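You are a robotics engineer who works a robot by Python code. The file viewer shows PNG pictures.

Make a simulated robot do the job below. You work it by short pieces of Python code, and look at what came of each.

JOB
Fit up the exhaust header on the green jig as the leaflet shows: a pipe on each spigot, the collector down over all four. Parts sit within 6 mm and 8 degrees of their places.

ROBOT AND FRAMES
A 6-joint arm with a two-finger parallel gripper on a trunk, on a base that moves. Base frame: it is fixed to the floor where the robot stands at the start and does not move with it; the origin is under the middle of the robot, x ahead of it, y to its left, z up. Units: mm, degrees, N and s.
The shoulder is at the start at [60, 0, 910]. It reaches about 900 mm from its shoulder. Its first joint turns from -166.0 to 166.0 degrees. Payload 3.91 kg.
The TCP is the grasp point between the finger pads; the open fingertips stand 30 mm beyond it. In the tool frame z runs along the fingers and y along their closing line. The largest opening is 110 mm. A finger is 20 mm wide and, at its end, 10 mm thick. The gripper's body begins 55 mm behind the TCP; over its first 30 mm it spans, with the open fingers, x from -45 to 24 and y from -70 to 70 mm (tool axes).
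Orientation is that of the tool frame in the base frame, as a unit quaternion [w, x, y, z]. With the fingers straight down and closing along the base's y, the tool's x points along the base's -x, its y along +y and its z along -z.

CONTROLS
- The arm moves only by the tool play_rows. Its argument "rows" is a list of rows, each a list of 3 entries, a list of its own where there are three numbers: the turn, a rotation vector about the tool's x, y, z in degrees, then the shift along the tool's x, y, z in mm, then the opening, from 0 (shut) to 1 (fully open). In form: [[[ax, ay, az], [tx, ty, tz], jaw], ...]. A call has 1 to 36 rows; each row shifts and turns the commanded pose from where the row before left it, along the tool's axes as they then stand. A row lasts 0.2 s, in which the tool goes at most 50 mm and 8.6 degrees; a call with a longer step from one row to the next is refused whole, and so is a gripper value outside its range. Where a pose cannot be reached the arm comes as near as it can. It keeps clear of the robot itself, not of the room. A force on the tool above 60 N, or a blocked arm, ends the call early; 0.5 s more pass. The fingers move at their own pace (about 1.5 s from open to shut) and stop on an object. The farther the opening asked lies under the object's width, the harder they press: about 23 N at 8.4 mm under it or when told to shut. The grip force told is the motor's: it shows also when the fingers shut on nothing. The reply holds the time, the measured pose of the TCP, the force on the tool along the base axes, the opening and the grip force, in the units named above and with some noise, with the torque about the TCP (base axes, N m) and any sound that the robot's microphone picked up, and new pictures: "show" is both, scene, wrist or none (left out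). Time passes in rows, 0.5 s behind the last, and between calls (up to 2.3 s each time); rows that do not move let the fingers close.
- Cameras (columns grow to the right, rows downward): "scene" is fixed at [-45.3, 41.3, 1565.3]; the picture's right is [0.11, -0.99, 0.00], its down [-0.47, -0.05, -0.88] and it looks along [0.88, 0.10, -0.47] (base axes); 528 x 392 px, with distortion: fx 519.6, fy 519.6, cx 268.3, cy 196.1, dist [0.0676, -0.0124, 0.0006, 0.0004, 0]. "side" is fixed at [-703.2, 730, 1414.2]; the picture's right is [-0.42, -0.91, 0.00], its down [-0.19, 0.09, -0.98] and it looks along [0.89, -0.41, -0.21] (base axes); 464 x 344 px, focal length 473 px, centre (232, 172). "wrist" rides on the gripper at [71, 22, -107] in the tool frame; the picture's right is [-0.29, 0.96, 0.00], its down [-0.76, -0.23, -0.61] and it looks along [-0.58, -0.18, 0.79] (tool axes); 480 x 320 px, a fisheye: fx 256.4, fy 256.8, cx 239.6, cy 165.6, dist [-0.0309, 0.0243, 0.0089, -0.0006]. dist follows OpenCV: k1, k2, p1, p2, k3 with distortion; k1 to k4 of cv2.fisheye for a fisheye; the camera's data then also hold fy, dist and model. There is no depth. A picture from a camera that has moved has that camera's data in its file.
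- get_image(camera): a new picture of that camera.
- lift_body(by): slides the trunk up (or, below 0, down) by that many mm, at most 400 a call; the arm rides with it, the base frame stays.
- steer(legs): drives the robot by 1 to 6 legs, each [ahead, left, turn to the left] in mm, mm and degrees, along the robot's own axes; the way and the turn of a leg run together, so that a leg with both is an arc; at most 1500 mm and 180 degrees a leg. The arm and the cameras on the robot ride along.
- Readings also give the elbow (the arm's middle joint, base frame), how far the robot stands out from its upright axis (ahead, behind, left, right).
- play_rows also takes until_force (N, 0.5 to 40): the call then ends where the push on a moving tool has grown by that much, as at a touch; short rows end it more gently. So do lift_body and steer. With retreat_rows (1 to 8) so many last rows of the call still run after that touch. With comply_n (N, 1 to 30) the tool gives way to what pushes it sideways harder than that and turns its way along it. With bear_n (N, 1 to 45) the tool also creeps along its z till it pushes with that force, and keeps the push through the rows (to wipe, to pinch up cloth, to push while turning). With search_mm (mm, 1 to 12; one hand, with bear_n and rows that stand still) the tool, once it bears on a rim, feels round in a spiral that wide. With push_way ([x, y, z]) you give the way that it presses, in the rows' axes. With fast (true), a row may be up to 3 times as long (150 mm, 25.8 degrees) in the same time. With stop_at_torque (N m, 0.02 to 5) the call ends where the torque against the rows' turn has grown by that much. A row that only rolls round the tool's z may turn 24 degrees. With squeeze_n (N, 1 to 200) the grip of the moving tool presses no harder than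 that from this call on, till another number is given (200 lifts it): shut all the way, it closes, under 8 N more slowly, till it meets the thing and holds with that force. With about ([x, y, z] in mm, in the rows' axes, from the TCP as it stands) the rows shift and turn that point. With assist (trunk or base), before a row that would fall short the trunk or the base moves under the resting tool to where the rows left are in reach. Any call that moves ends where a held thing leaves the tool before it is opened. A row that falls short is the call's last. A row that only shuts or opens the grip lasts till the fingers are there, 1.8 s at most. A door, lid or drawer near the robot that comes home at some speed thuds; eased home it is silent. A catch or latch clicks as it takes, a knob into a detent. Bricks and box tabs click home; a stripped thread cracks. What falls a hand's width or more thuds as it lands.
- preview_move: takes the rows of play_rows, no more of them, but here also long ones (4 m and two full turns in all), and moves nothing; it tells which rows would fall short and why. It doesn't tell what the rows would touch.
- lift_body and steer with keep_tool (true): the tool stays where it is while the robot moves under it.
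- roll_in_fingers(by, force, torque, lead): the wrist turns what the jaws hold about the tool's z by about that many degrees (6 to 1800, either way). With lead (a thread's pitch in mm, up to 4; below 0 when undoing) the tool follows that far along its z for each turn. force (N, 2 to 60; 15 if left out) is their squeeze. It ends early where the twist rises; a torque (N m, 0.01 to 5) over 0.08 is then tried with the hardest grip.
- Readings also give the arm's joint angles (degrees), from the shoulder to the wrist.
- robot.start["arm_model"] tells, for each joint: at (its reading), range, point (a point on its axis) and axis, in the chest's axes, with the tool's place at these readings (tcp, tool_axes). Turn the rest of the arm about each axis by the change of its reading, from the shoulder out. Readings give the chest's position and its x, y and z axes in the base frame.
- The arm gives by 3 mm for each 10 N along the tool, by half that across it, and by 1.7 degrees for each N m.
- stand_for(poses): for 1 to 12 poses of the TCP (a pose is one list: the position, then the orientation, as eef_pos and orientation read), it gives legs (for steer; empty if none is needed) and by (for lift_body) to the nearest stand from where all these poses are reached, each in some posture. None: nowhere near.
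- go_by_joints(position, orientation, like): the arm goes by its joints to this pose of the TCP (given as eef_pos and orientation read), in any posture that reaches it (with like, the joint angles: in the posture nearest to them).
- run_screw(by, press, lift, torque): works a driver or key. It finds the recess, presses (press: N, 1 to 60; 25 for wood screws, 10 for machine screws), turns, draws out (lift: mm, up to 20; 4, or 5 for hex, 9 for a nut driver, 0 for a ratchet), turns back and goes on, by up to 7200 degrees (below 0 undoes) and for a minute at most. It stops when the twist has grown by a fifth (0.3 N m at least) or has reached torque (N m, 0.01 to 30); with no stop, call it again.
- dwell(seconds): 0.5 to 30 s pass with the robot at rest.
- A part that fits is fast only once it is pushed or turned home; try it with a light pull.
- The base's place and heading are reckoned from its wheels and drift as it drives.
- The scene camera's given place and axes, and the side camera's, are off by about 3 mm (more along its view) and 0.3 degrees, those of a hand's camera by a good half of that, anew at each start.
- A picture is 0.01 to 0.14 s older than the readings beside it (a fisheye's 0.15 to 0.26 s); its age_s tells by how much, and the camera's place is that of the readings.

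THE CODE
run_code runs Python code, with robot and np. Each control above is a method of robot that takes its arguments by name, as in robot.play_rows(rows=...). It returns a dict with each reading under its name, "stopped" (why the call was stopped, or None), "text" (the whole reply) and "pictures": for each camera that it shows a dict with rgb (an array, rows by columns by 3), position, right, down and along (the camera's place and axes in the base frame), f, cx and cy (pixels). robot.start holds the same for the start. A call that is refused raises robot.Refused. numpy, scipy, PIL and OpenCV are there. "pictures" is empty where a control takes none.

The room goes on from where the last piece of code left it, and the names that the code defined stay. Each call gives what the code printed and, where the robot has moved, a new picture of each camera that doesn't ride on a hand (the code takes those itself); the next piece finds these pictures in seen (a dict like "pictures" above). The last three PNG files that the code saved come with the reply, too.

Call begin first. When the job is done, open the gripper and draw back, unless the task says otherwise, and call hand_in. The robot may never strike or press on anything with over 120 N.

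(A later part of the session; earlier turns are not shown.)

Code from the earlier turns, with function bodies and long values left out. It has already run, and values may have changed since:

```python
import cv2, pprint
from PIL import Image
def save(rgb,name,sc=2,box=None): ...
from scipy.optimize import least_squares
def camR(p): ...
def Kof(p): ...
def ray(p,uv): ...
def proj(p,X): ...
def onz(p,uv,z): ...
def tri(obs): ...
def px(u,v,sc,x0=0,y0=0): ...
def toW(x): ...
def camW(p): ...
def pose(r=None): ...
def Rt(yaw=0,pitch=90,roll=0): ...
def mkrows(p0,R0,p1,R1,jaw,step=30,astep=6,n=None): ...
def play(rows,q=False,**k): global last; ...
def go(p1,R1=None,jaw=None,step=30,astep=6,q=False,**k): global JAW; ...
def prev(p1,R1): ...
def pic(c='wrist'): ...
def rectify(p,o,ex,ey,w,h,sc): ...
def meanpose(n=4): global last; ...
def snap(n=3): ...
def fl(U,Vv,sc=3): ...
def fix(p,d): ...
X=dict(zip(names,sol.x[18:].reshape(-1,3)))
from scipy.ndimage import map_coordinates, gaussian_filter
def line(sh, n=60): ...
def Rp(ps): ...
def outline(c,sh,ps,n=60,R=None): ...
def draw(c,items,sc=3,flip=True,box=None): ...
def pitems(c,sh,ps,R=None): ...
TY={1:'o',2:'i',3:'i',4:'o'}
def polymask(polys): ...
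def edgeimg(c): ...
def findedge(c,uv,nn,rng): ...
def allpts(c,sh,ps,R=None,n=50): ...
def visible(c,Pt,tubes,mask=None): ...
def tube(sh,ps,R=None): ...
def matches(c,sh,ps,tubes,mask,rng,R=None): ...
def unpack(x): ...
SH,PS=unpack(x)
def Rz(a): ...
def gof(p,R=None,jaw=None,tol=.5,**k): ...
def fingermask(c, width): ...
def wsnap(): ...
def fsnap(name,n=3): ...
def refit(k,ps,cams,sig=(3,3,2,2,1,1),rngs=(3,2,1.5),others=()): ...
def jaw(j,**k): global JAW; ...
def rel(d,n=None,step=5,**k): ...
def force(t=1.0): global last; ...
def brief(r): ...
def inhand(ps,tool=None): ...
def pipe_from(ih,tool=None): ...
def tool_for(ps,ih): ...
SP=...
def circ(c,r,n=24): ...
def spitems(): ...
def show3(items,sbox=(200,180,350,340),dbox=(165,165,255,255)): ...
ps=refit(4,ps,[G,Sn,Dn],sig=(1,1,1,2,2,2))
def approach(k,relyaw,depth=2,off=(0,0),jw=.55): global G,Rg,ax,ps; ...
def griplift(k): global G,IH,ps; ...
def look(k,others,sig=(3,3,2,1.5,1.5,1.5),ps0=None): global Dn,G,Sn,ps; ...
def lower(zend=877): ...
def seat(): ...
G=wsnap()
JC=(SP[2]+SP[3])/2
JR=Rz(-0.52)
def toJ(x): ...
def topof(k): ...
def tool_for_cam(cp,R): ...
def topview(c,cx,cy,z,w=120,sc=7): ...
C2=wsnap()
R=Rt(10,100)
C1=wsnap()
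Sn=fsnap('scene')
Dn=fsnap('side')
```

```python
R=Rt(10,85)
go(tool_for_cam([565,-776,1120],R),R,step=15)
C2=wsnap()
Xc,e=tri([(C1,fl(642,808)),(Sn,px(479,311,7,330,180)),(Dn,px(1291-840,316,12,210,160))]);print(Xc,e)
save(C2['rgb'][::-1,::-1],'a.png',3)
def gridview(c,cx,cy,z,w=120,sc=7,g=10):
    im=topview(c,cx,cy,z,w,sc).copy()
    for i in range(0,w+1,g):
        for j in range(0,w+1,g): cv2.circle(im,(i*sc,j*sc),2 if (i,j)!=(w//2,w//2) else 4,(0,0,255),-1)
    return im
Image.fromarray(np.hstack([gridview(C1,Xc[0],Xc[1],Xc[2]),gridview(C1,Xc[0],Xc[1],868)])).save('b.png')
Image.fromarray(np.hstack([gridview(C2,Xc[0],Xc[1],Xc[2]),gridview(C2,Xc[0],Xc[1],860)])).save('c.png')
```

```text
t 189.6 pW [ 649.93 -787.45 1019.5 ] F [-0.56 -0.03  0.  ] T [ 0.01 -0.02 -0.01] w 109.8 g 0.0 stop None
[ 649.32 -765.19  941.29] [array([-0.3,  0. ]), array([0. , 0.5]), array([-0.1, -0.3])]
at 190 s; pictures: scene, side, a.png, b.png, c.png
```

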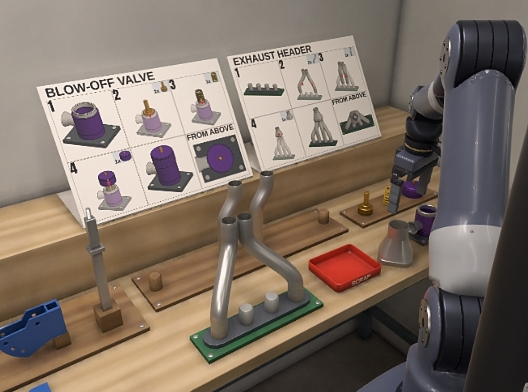

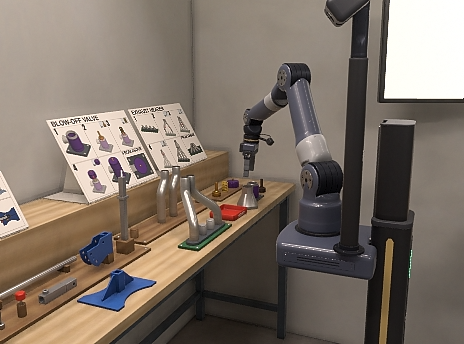

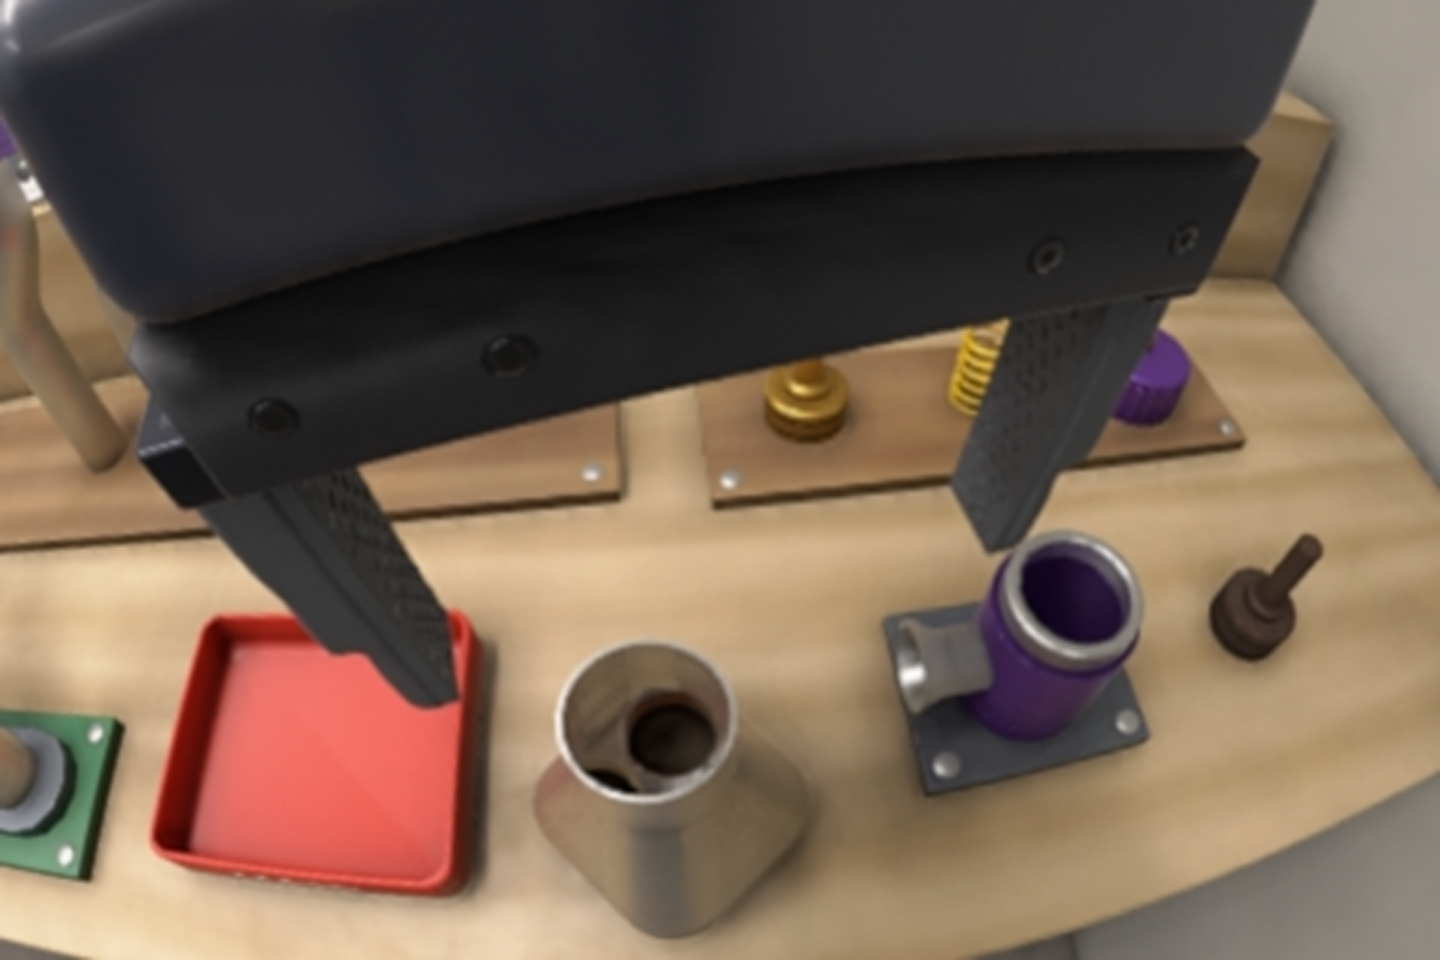

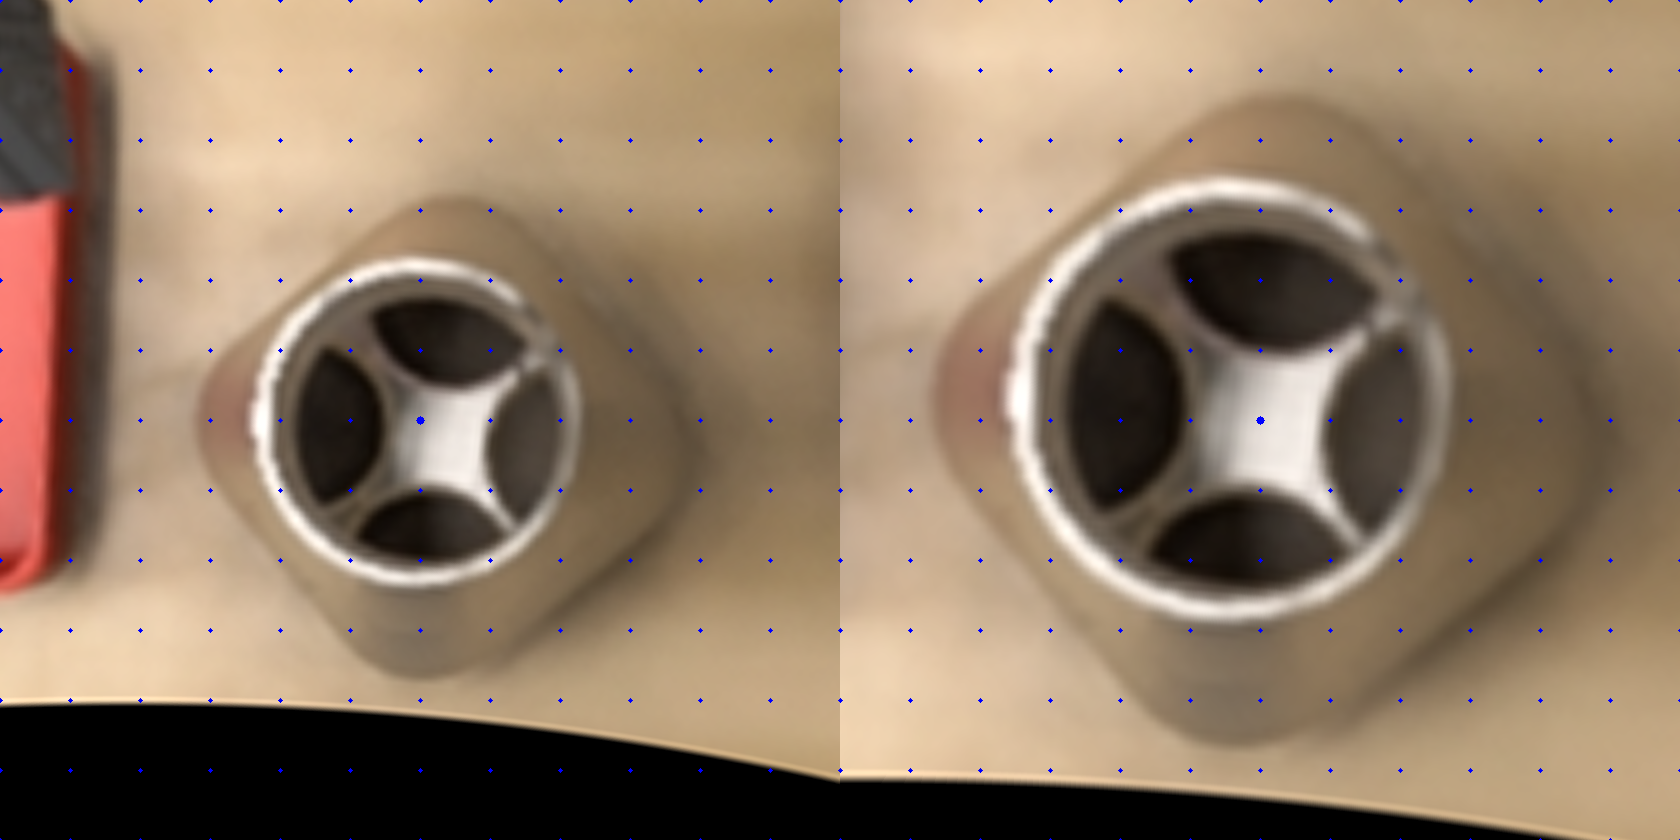

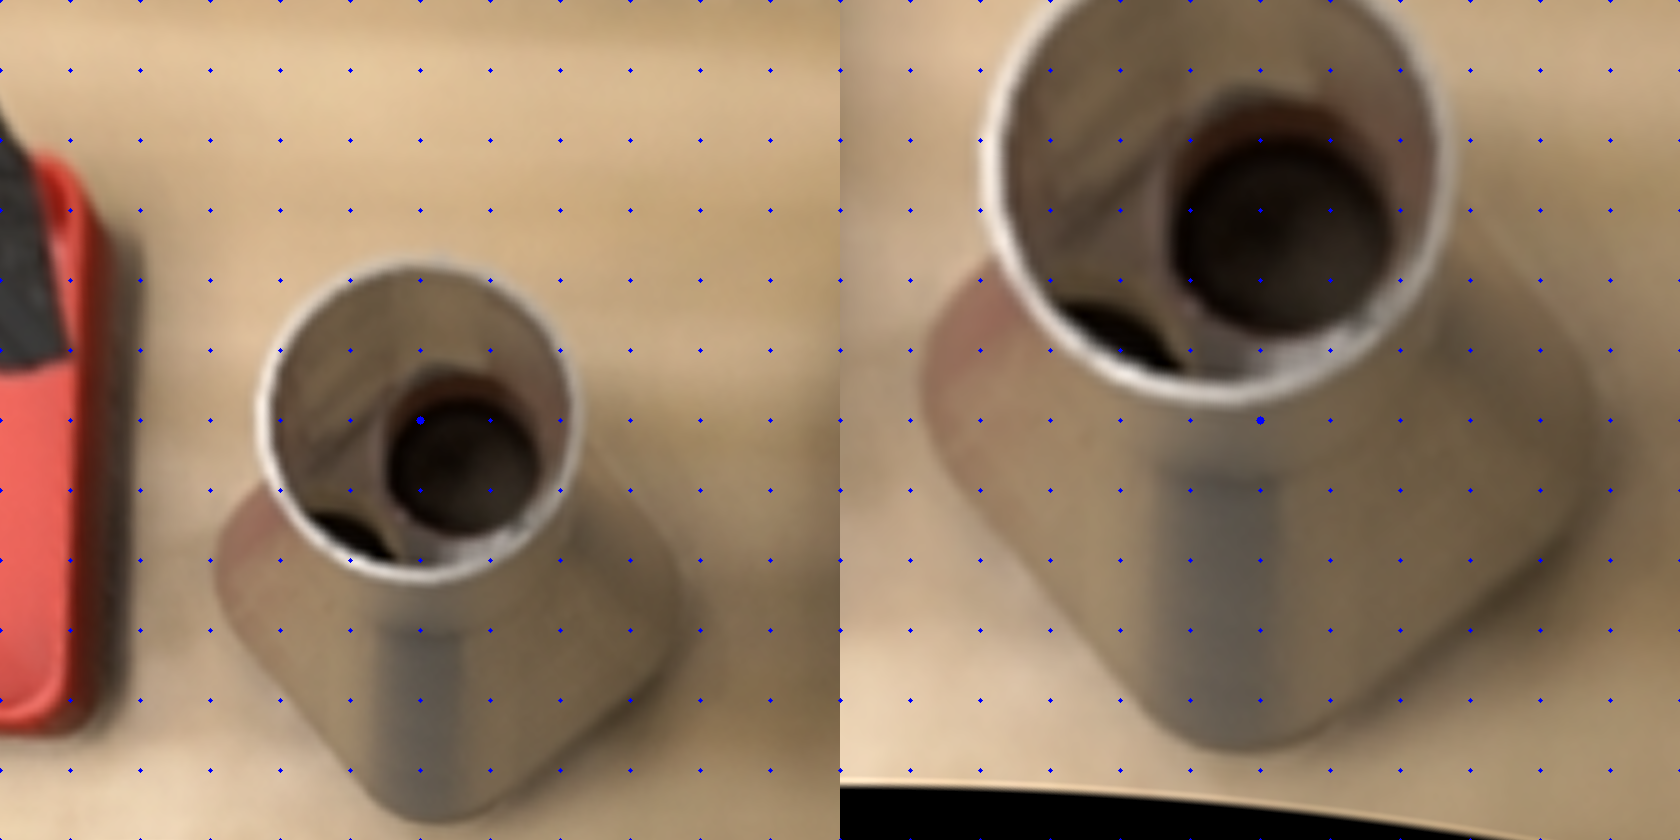

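```python
go([680,-700,1130],Rt(0,95),step=25)
def jW(x,y,z): return np.r_[(JC+JR@np.array([x,y,0.]))[:2],z]
def overview(cx=20,z=1240,pitch=100,yaw=0):
    R=Rt(yaw,pitch);go(tool_for_cam(jW(cx,0,z),R),R,step=25);return wsnap()
def jview(c,z,cx=48,w=120,sc=7):
    im=rectify(c,jW(cx+w/2,w/2,z),JR@[0,-1,0],JR@[-1,0,0],w,w,sc).copy()
    return im
def rimfit(c,xy,z,r=14.5):
    th=np.linspace(0,2*np.pi,48,endpoint=False);ring=np.c_[np.cos(th),np.sin(th),0*th];x=np.r_[xy,r].astype(float)
    g=gaussian_filter(c['rgb'].astype(float).mean(2),.5)
    for rng in(4,2.5,1.5):
        t=np.arange(-rng,rng+.01,.1);rr=x[2]+t
        Pt=jW(x[0],x[1],z)+ring[:,None]@JR.T*rr[None,:,None]
        uv=proj(c,Pt.reshape(-1,3));pr=map_coordinates(g,[uv[:,1],uv[:,0]],order=3).reshape(48,-1)
        d=np.gradient(np.log(pr+10),axis=1);i=d.argmax(1);w=np.sqrt(np.clip(d.max(1),0,.03)/.03)*((i>0)&(i<len(t)-1))
        ii=np.clip(np.round(proj(c,Pt[np.arange(48),i])).astype(int),0,[479,319]);w*=c['mask'][ii[:,1],ii[:,0]]==0
        pts=x[:2]+ring[:,:2]*rr[i][:,None]
        x=least_squares(lambda y:(np.linalg.norm(pts-y[:2],axis=1)-y[2])*w,x,loss='soft_l1',f_scale=.3).x
    return x
def rims(c,guess,z=1061,name='a.png'):
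    im=jview(c,z);out={}
    for k,g in guess.items():
        x=rimfit(c,g,z);out[k]=x;print(k,x)
        cv2.circle(im,(int((60-x[1])*7*16),int((108-x[0])*7*16)),int(x[2]*7*16),(0,255,0),1,cv2.LINE_AA,4)
    for a in(30,66):
        for b in(-18,18): cv2.drawMarker(im,((60-b)*7,(108-a)*7),(255,0,0),cv2.MARKER_CROSS,14,1)
    Image.fromarray(im).save(name);return out
T1=overview()
RM=rims(T1,{1:(70.6,18.3),4:(66.8,-13.1)})
Image.fromarray(draw(T1,spitems())).save('b.png')
```

```text
t 191.7 pW [ 681.88 -698.61 1129.1 ] F [-0.1   0.49 -0.1 ] T [0.03 0.04 0.03] w 109.8 g 0.1 stop None
t 195.0 pW [ 722.6  -401.42 1124.1 ] F [ 0.33 -0.83 -0.4 ] T [ 0.04 -0.02 -0.02] w 109.8 g 0.0 stop None
1 [70.42 18.94 13.91]
4 [ 66.38 -13.73  14.17]
at 196 s; pictures: scene, side, a.png, b.png
```

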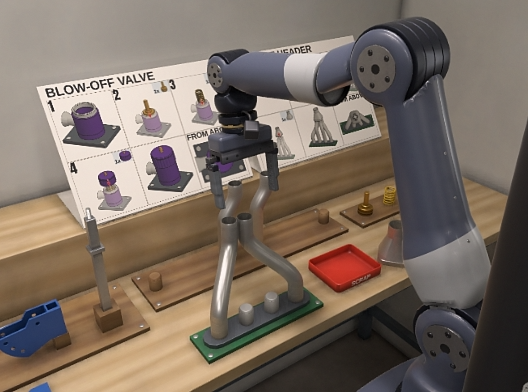

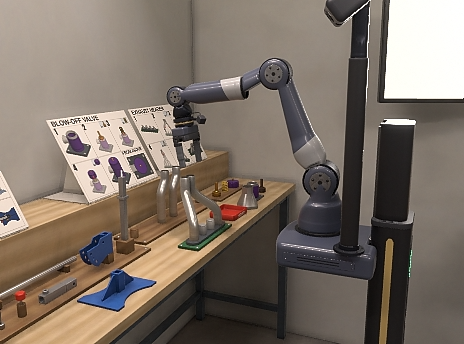

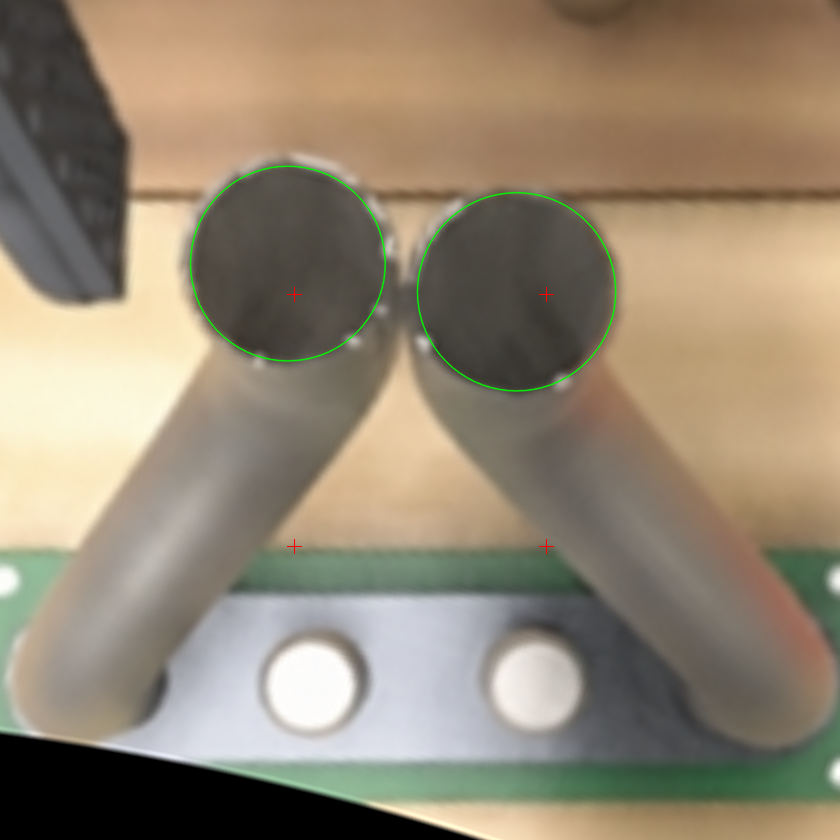

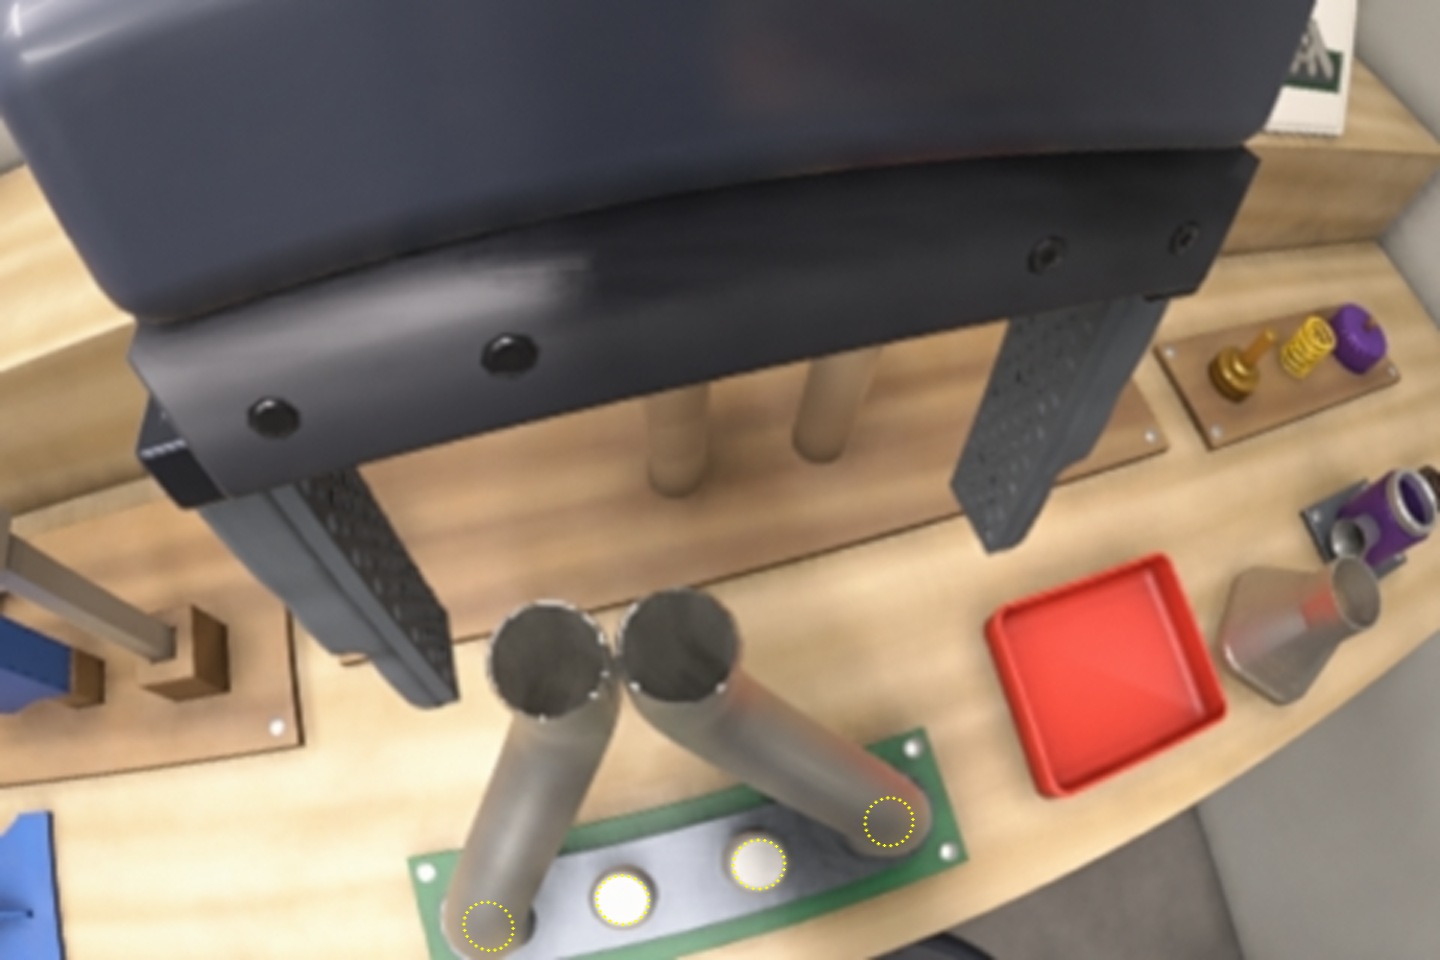

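```python
R0=Rt(-.5,90)
go(jW(25,-17,1110),R0,jaw=0,step=10)
jaw(0,q=True)
go(jW(30,-17,1076),R0,step=6,until_force=4)
go(jW(38,-17,1076),R0,step=2,until_force=4)
print(toJ(pose()[0]))
for i in range(4):
    if toJ(pose()[0])[0]>42.7: break
    rel([1.5,0,0],n=1,q=True);print(force(.6),toJ(pose()[0]))
G=wsnap();save(G['rgb'][::-1,::-1],'b.png',3)
rel([-8,0,0],n=2,q=True);rel([0,0,35],step=10,q=True)
JAW=1.0
T1=overview()
RM=rims(T1,{1:(70.6,18.3),4:(68.8,-16.1)})
```

```text
t 197.0 pW [ 677.07 -399.98 1110.4 ] F [-0.09  0.35 -0.1 ] T [-0.01 -0.01  0.01] w 2.7 g 0.1 stop None
t 199.7 pW [ 683.72 -393.19 1075.3 ] F [-0.23  0.34 -0.6 ] T [-0.01  0.02 -0.02] w 0.0 g 18.0 stop None
t 200.9 pW [ 688.25 -395.79 1075.8 ] F [-0.47 -0.52  0.1 ] T [-0.04 -0.    0.  ] w 0.0 g 17.9 stop None
[ 36.53 -17.11 171.8 ]
(array([-0.18,  0.25, -0.14]), array([-0.01,  0.02, -0.02])) [ 37.56 -18.96 173.  ]
(array([-0.24, -0.16,  0.31]), array([ 0.01,  0.04, -0.03])) [ 39.61 -18.9  172.1 ]
(array([-0.57, -0.4 ,  0.19]), array([-0.01,  0.05,  0.01])) [ 40.21 -17.02 173.2 ]
(array([-1.27,  0.22,  0.14]), array([-0.  ,  0.01,  0.01])) [ 42.72 -17.5  172.4 ]
t 208.8 pW [ 724.15 -402.69 1123.  ] F [ 0.12  0.43 -0.9 ] T [ 0.   -0.01  0.01] w 58.1 g 0.2 stop None
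1 [73.61 19.01 15.69]
4 [ 67.84 -13.6   14.36]
at 209 s; pictures: scene, side, b.png, a.png
```

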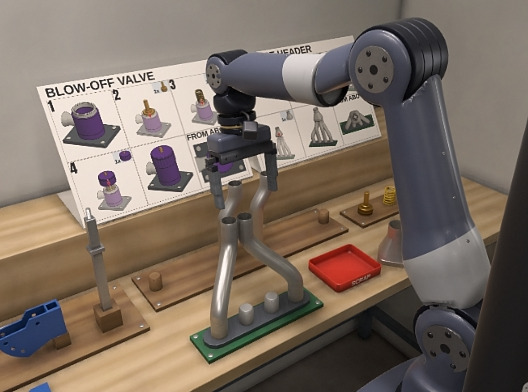

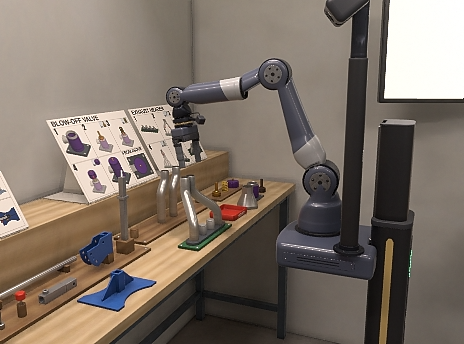

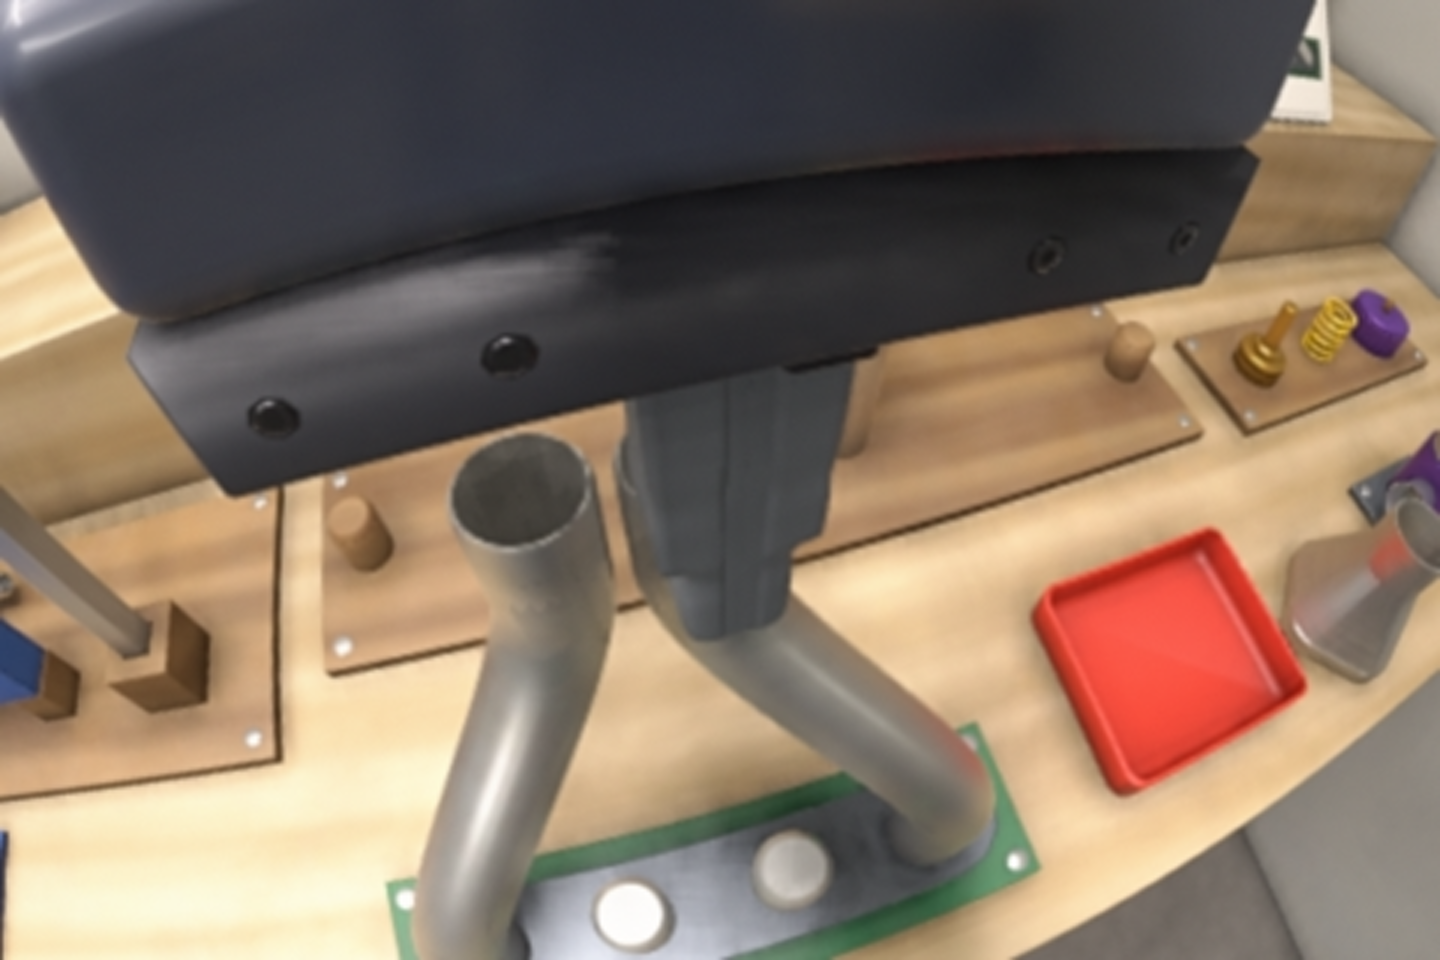

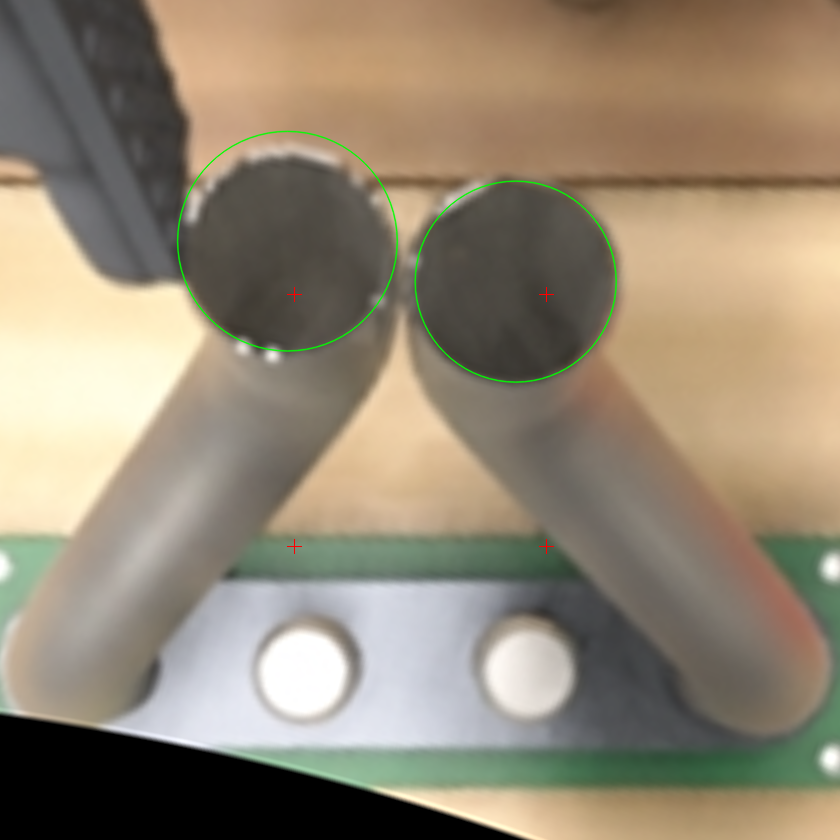

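```python
def blob(c,Xp,rad=3.2):
    g=c['rgb'].astype(float)[...,2]   # silver heads are far bluer than wood or green
    uv=proj(c,Xp);h,w=g.shape
    if not(6<uv[0]<w-7 and 6<uv[1]<h-7): return None
    if c.get('mask') is not None and c['mask'][int(uv[1]),int(uv[0])]: return None
    rp=rad*c['f']/np.linalg.norm(Xp-c['position'])+1.2;u=uv.copy()
    ys,xs=np.mgrid[:h,:w]
    for it in range(4):
        d=np.hypot(xs-u[0],ys-u[1]);m=d<rp+(1.5 if it==0 else 0);bg=np.median(g[(d>=rp)&(d<rp+1.5)])
        pk=g[m].max()-bg
        if pk<35: return None
        wt=np.clip(g-bg-.15*pk,0,.3*pk)*m;u=np.array([(wt*xs).sum(),(wt*ys).sum()])/wt.sum()
    return u if np.linalg.norm(u-uv)<3.5 else None
LM={n:X[n] for n in('jigFL','jigFR','jigBR','rackFL','rackFR','rackBL','rackBR','lbFR','lbBR','vbFL','vbBL')}
LM['jigBL']=X['jigFL']+X['jigBR']-X['jigFR']
for n in('jigFL','jigFR','jigBR','jigBL'): print(n,toJ(LM[n]))
for n,(a,b) in dict(jigFL=(-29,127),jigFR=(-29,-127),jigBR=(29,-127),jigBL=(29,127)).items(): LM[n]=jW(a,b,861)
def register(c,verbose=True):
    obs={n:blob(c,LM[n]) for n in LM};obs={n:u for n,u in obs.items() if u is not None}
    Pp=np.array([LM[n] for n in obs]);U=np.array(list(obs.values()));wt=np.array([1. if n[0]=='j' else .6 for n in obs])[:,None]
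    so=least_squares(lambda d:np.r_[((proj(fix(c,d),Pp)-U)*wt/.3).ravel(),d[:3]/1.3,d[3:]/.1],np.zeros(6),loss='soft_l1',f_scale=1.5)
    q=fix(c,so.x);q['shift']=q['position']-c['position']
    if verbose: print('reg',q['shift'],so.x[3:],{n:np.round(e,1).tolist() for n,e in zip(obs,proj(q,Pp)-U)})
    return q
T1=register(overview());RM=rims(T1,{1:(70.6,18.3),4:(66.8,-14.1)})
def nudge(start,direction,dist,yaw=-.5,z=1076):
    global JAW
    R0=Rt(yaw,90);d=JR@np.r_[direction,0.];d/=np.linalg.norm(d)
    go(jW(*start,1108),R0,jaw=0,step=15,q=True);jaw(0,q=True);jaw(0,q=True)
    r=go(jW(*start,z),R0,step=6,until_force=4,q=True)
    if r['stopped']: return
    p0=jW(*start,z)
    for i in range(30):
        s_=(pose()[0]-p0)@d
        if s_>dist-.5: break
        rel(d*min(2,dist-s_),n=1,q=True);F,T=force(.5);print(F,toJ(pose()[0]))
        if np.linalg.norm(F)>6: break
    rel(-d*(dist),n=4,q=True);rel([0,0,35],step=10,q=True)
    JAW=1.0;jaw(1.0,q=True)
nudge((34,-17),(1,0),12.5)
T1=register(overview());RM=rims(T1,{1:(70.6,18.3),4:(68.8,-16.1)},name='b.png')
```

```text
jigFL [-29.1  126.87 -42.95]
jigFR [ -28.2  -127.19  -44.85]
jigBR [  29.03 -125.72  -41.55]
jigBL [ 28.13 128.33 -39.65]
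t 209.9 pW [ 725.75 -400.76 1121.1 ] F [-0.32 -0.65 -0.2 ] T [0.01 0.02 0.01] w 109.9 g 0.1 stop None
reg [ 0.02 -0.68  0.77] [ 0.07  0.16 -0.06] {'jigFR': [-0.3, 0.1], 'jigBR': [-0.5, 0.1], 'rackFR': [0.8, -0.3], 'lbFR': [0.2, -0.1], 'vbFL': [0.3, -0.2], 'vbBL': [0.8, -0.1], 'jigBL': [0.3, -0.1]}
1 [70.26 17.79 14.05]
4 [ 66.25 -15.03  14.15]
[ 0.12 -0.21 -0.01] [ 33.68 -15.79 170.9 ]
[ 0.28 -0.03  0.61] [ 37.75 -15.12 172.  ]
[-0.07  0.27 -0.27] [ 39.53 -15.22 171.5 ]
[-0.32 -0.21 -0.22] [ 41.33 -14.54 171.  ]
[-1.41  0.3  -0.11] [ 43.06 -15.   170.9 ]
[-3.02 -0.14  0.84] [ 44.97 -14.96 171.2 ]
[-5.18 -1.34  1.28] [ 45.09 -15.73 171.2 ]
[-5.4  -1.31 -0.32] [ 45.36 -15.57 171.6 ]
[-5.64 -0.97 -0.27] [ 47.19 -16.52 170.2 ]
t 229.5 pW [ 724.67 -401.81 1121.5 ] F [-0.18  0.7  -1.3 ] T [-0.06 -0.    0.  ] w 110.2 g 0.1 stop None
reg [ 0.23 -1.25  0.49] [ 0.06  0.11 -0.05] {'jigFR': [-0.4, 0.1], 'jigBR': [-0.6, -0.0], 'rackFR': [0.7, -0.2], 'lbFR': [0.2, -0.3], 'vbFL': [0.4, -0.3], 'vbBL': [0.7, -0.1], 'jigBL': [0.2, 0.1]}
1 [70.4  17.94 14.11]
4 [ 70.93 -19.38  14.33]
at 230 s; pictures: scene, side, a.png, b.png
```

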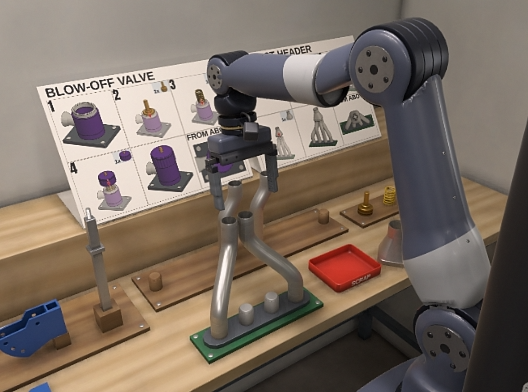

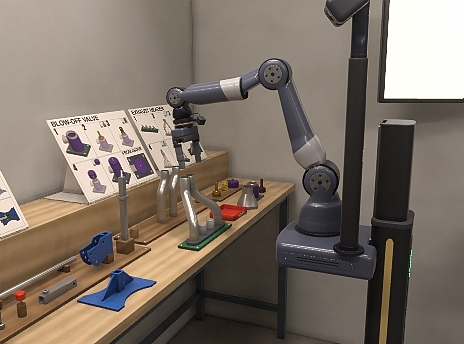

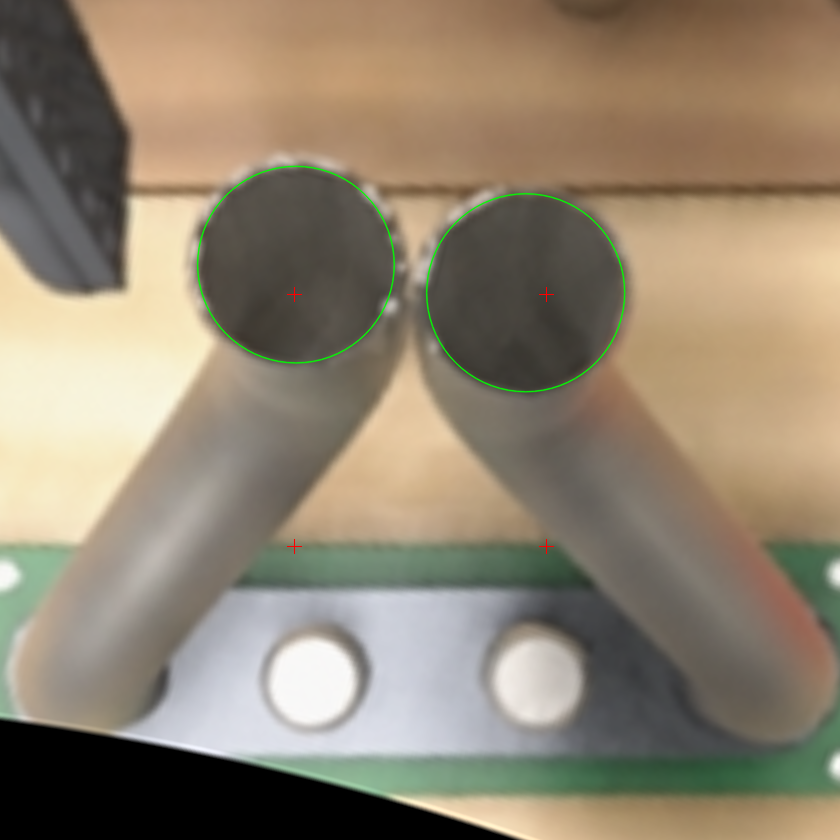

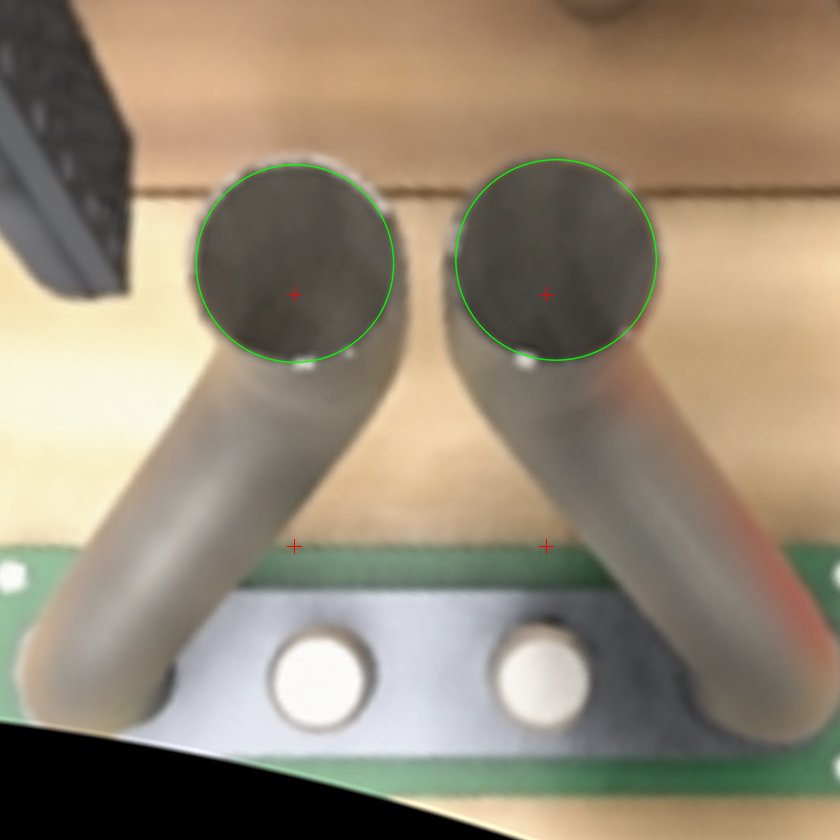

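```python
Sn=fsnap('scene');Dn=fsnap('side')
PS[1]=refit(1,PS[1],[T1,Sn,Dn],sig=(1,1,1,2,2,2),others=[4])
PS[4]=refit(4,PS[4]+[0,0,0,-3,0,0],[T1,Sn,Dn],sig=(1,1,1,2,2,2),others=[1])
from scipy.spatial.distance import cdist
def clear(k,ps,others): return [round(float(cdist(tube(SH[TY[k]],np.array(ps,float))[0],tube(SH[TY[j]],PS[j])[0]).min()-32),1) for j in others]
for dz in(0,15,35,50): print(dz,clear(2,[*SP[2][:2],871+dz,-22.3,0,0],[1,4]),clear(3,[*SP[3][:2],871+dz,21.3,0,0],[1,4]))
approach(2,0,depth=0)
```

```text
pipe 1 [ 653.06 -287.25  869.86  -45.09    1.11    0.95] top [ 722.59 -361.47 1057.52] med 0.24 [76, 127, 109]
pipe 4 [ 651.22 -469.77  870.63   44.95    0.97   -0.16] top [ 722.46 -397.88 1058.56] med 0.24 [94, 122, 104]
0 [9.6, 24.1] [23.1, 9.7]
15 [9.7, 24.1] [23.1, 9.9]
35 [10.3, 25.9] [25.0, 10.9]
50 [10.3, 29.5] [28.8, 10.9]
t 234.2 pW [ 859.52 -460.38 1120.5 ] F [-0.18  0.7   0.7 ] T [-0.01  0.02  0.  ] w 60.6 g 0.2 stop None
t 235.2 pW [ 861.88 -462.24 1091.7 ] F [-0.71  0.1   0.4 ] T [ 0.01  0.04 -0.01] w 60.6 g 0.0 stop None
pipe 2 [ 861.8  -430.38  861.31  -90.76   -0.51   -0.1 ] top [ 861.73 -459.78 1051.19] med 0.12 [108]
t 237.9 pW [ 860.25 -459.42 1051.2 ] F [-0.85 -0.04 -0.2 ] T [ 0.01  0.   -0.01] w 60.6 g 0.1 stop None
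pipe 2 [ 860.68 -432.16  861.3   -90.76   -0.49   -0.19] top [ 860.94 -461.66 1051.17] med 0.08 [112]
top in tool [-2.22  0.73  0.03]
at 238 s; pictures: scene, side, a.png
```

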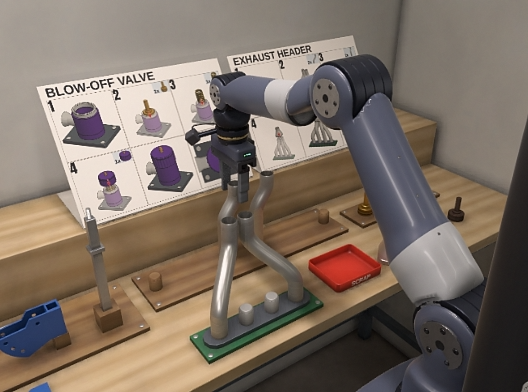

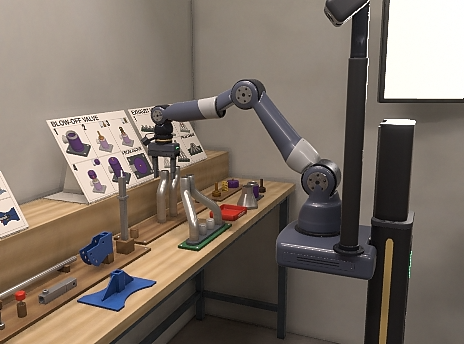

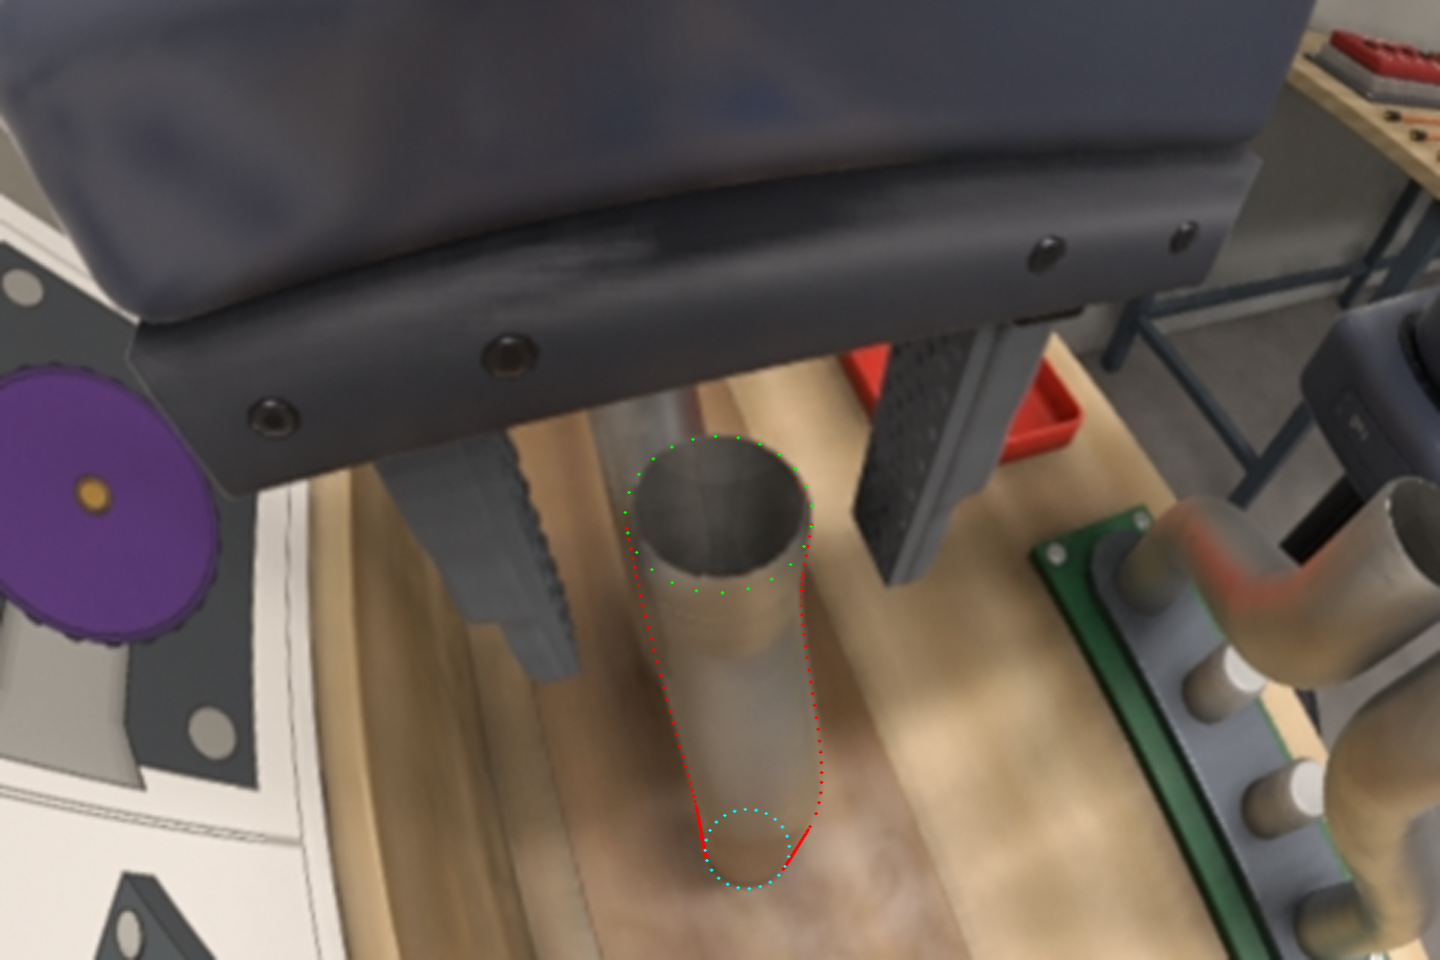

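```python
griplift(2)
IH=inhand(ps)
path=[[795,-432,930,-90,0,0],[785,-545,930,-75,0,0],[700,-560,930,-50,0,0],[605,-545,930,-30,0,0],[595,-400,930,-22.3,0,0],[625,-350,930,-22.3,0,0],[*SP[2][:2],925,-22.3,0,0]]
def checkpath(k,path,others):
    a=pipe_from(IH)
    for b in path:
        b=np.array(b,float);print(b,np.min([clear(k,a+(b-a)*t,others) for t in np.linspace(0,1,11)],0));a=b
checkpath(2,path,[1,3,4])
```

```text
t 241.0 pW [ 861.15 -460.51 1050.3 ] F [ 0.18  0.11 -0.07] T [-0.    0.06  0.01] w 31.6 g 23.1 stop None
(array([-0.16,  0.08, -0.12]), array([0.01, 0.01, 0.01]))
pipe 2 [ 861.68 -431.62  861.79  -91.4    -0.32   -0.06] top [ 861.15 -461.65 1051.58] med 0.09 [95]
(array([ 29.08,  -0.49, 188.48]), array([[-1.  , -0.01,  0.  ],
       [-0.01,  1.  ,  0.  ],
       [-0.  ,  0.  , -1.  ]]))
t 244.0 pW [ 862.29 -459.24 1070.4 ] F [-0.3   0.41 -2.2 ] T [0.02 0.07 0.04] w 31.6 g 23.4 stop None
t 245.4 pW [ 860.03 -459.36 1090.9 ] F [ 0.16 -0.42 -2.4 ] T [-0.08 -0.    0.  ] w 31.6 g 22.6 stop None
t 246.9 pW [ 860.97 -459.67 1110.9 ] F [ 0.91 -1.09 -2.  ] T [-0.03 -0.02  0.01] w 31.6 g 22.8 stop None
(array([ 0.05,  0.02, -2.01]), array([-0.04,  0.03,  0.  ]))
pipe 2 [ 862.29 -432.5   922.34  -91.15   -0.56   -0.07] top [ 861.93 -461.75 1112.25] med 0.1 [77]
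(array([ 27.78,  -0.11, 188.61]), array([[-1.  , -0.  ,  0.01],
       [-0.  ,  1.  ,  0.01],
       [-0.01,  0.01, -1.  ]]))
[ 795. -432.  930.  -90.    0.    0.] [69.6 51.  48.3]
[ 785. -545.  930.  -75.    0.    0.] [69.6 40.3 48.3]
[ 700. -560.  930.  -50.    0.    0.] [160.3  41.7  72.4]
[ 605. -545.  930.  -30.    0.    0.] [168.3 118.5  53. ]
[ 595.  -400.   930.   -22.3    0.     0. ] [ 84.2 201.7  23.1]
[ 625.  -350.   930.   -22.3    0.     0. ] [ 30.9 244.7  52.8]
[ 652.15 -348.3   925.    -22.3     0.      0.  ] [ 10.3 230.6  30.7]
at 248 s; pictures: scene, side, a.png
```

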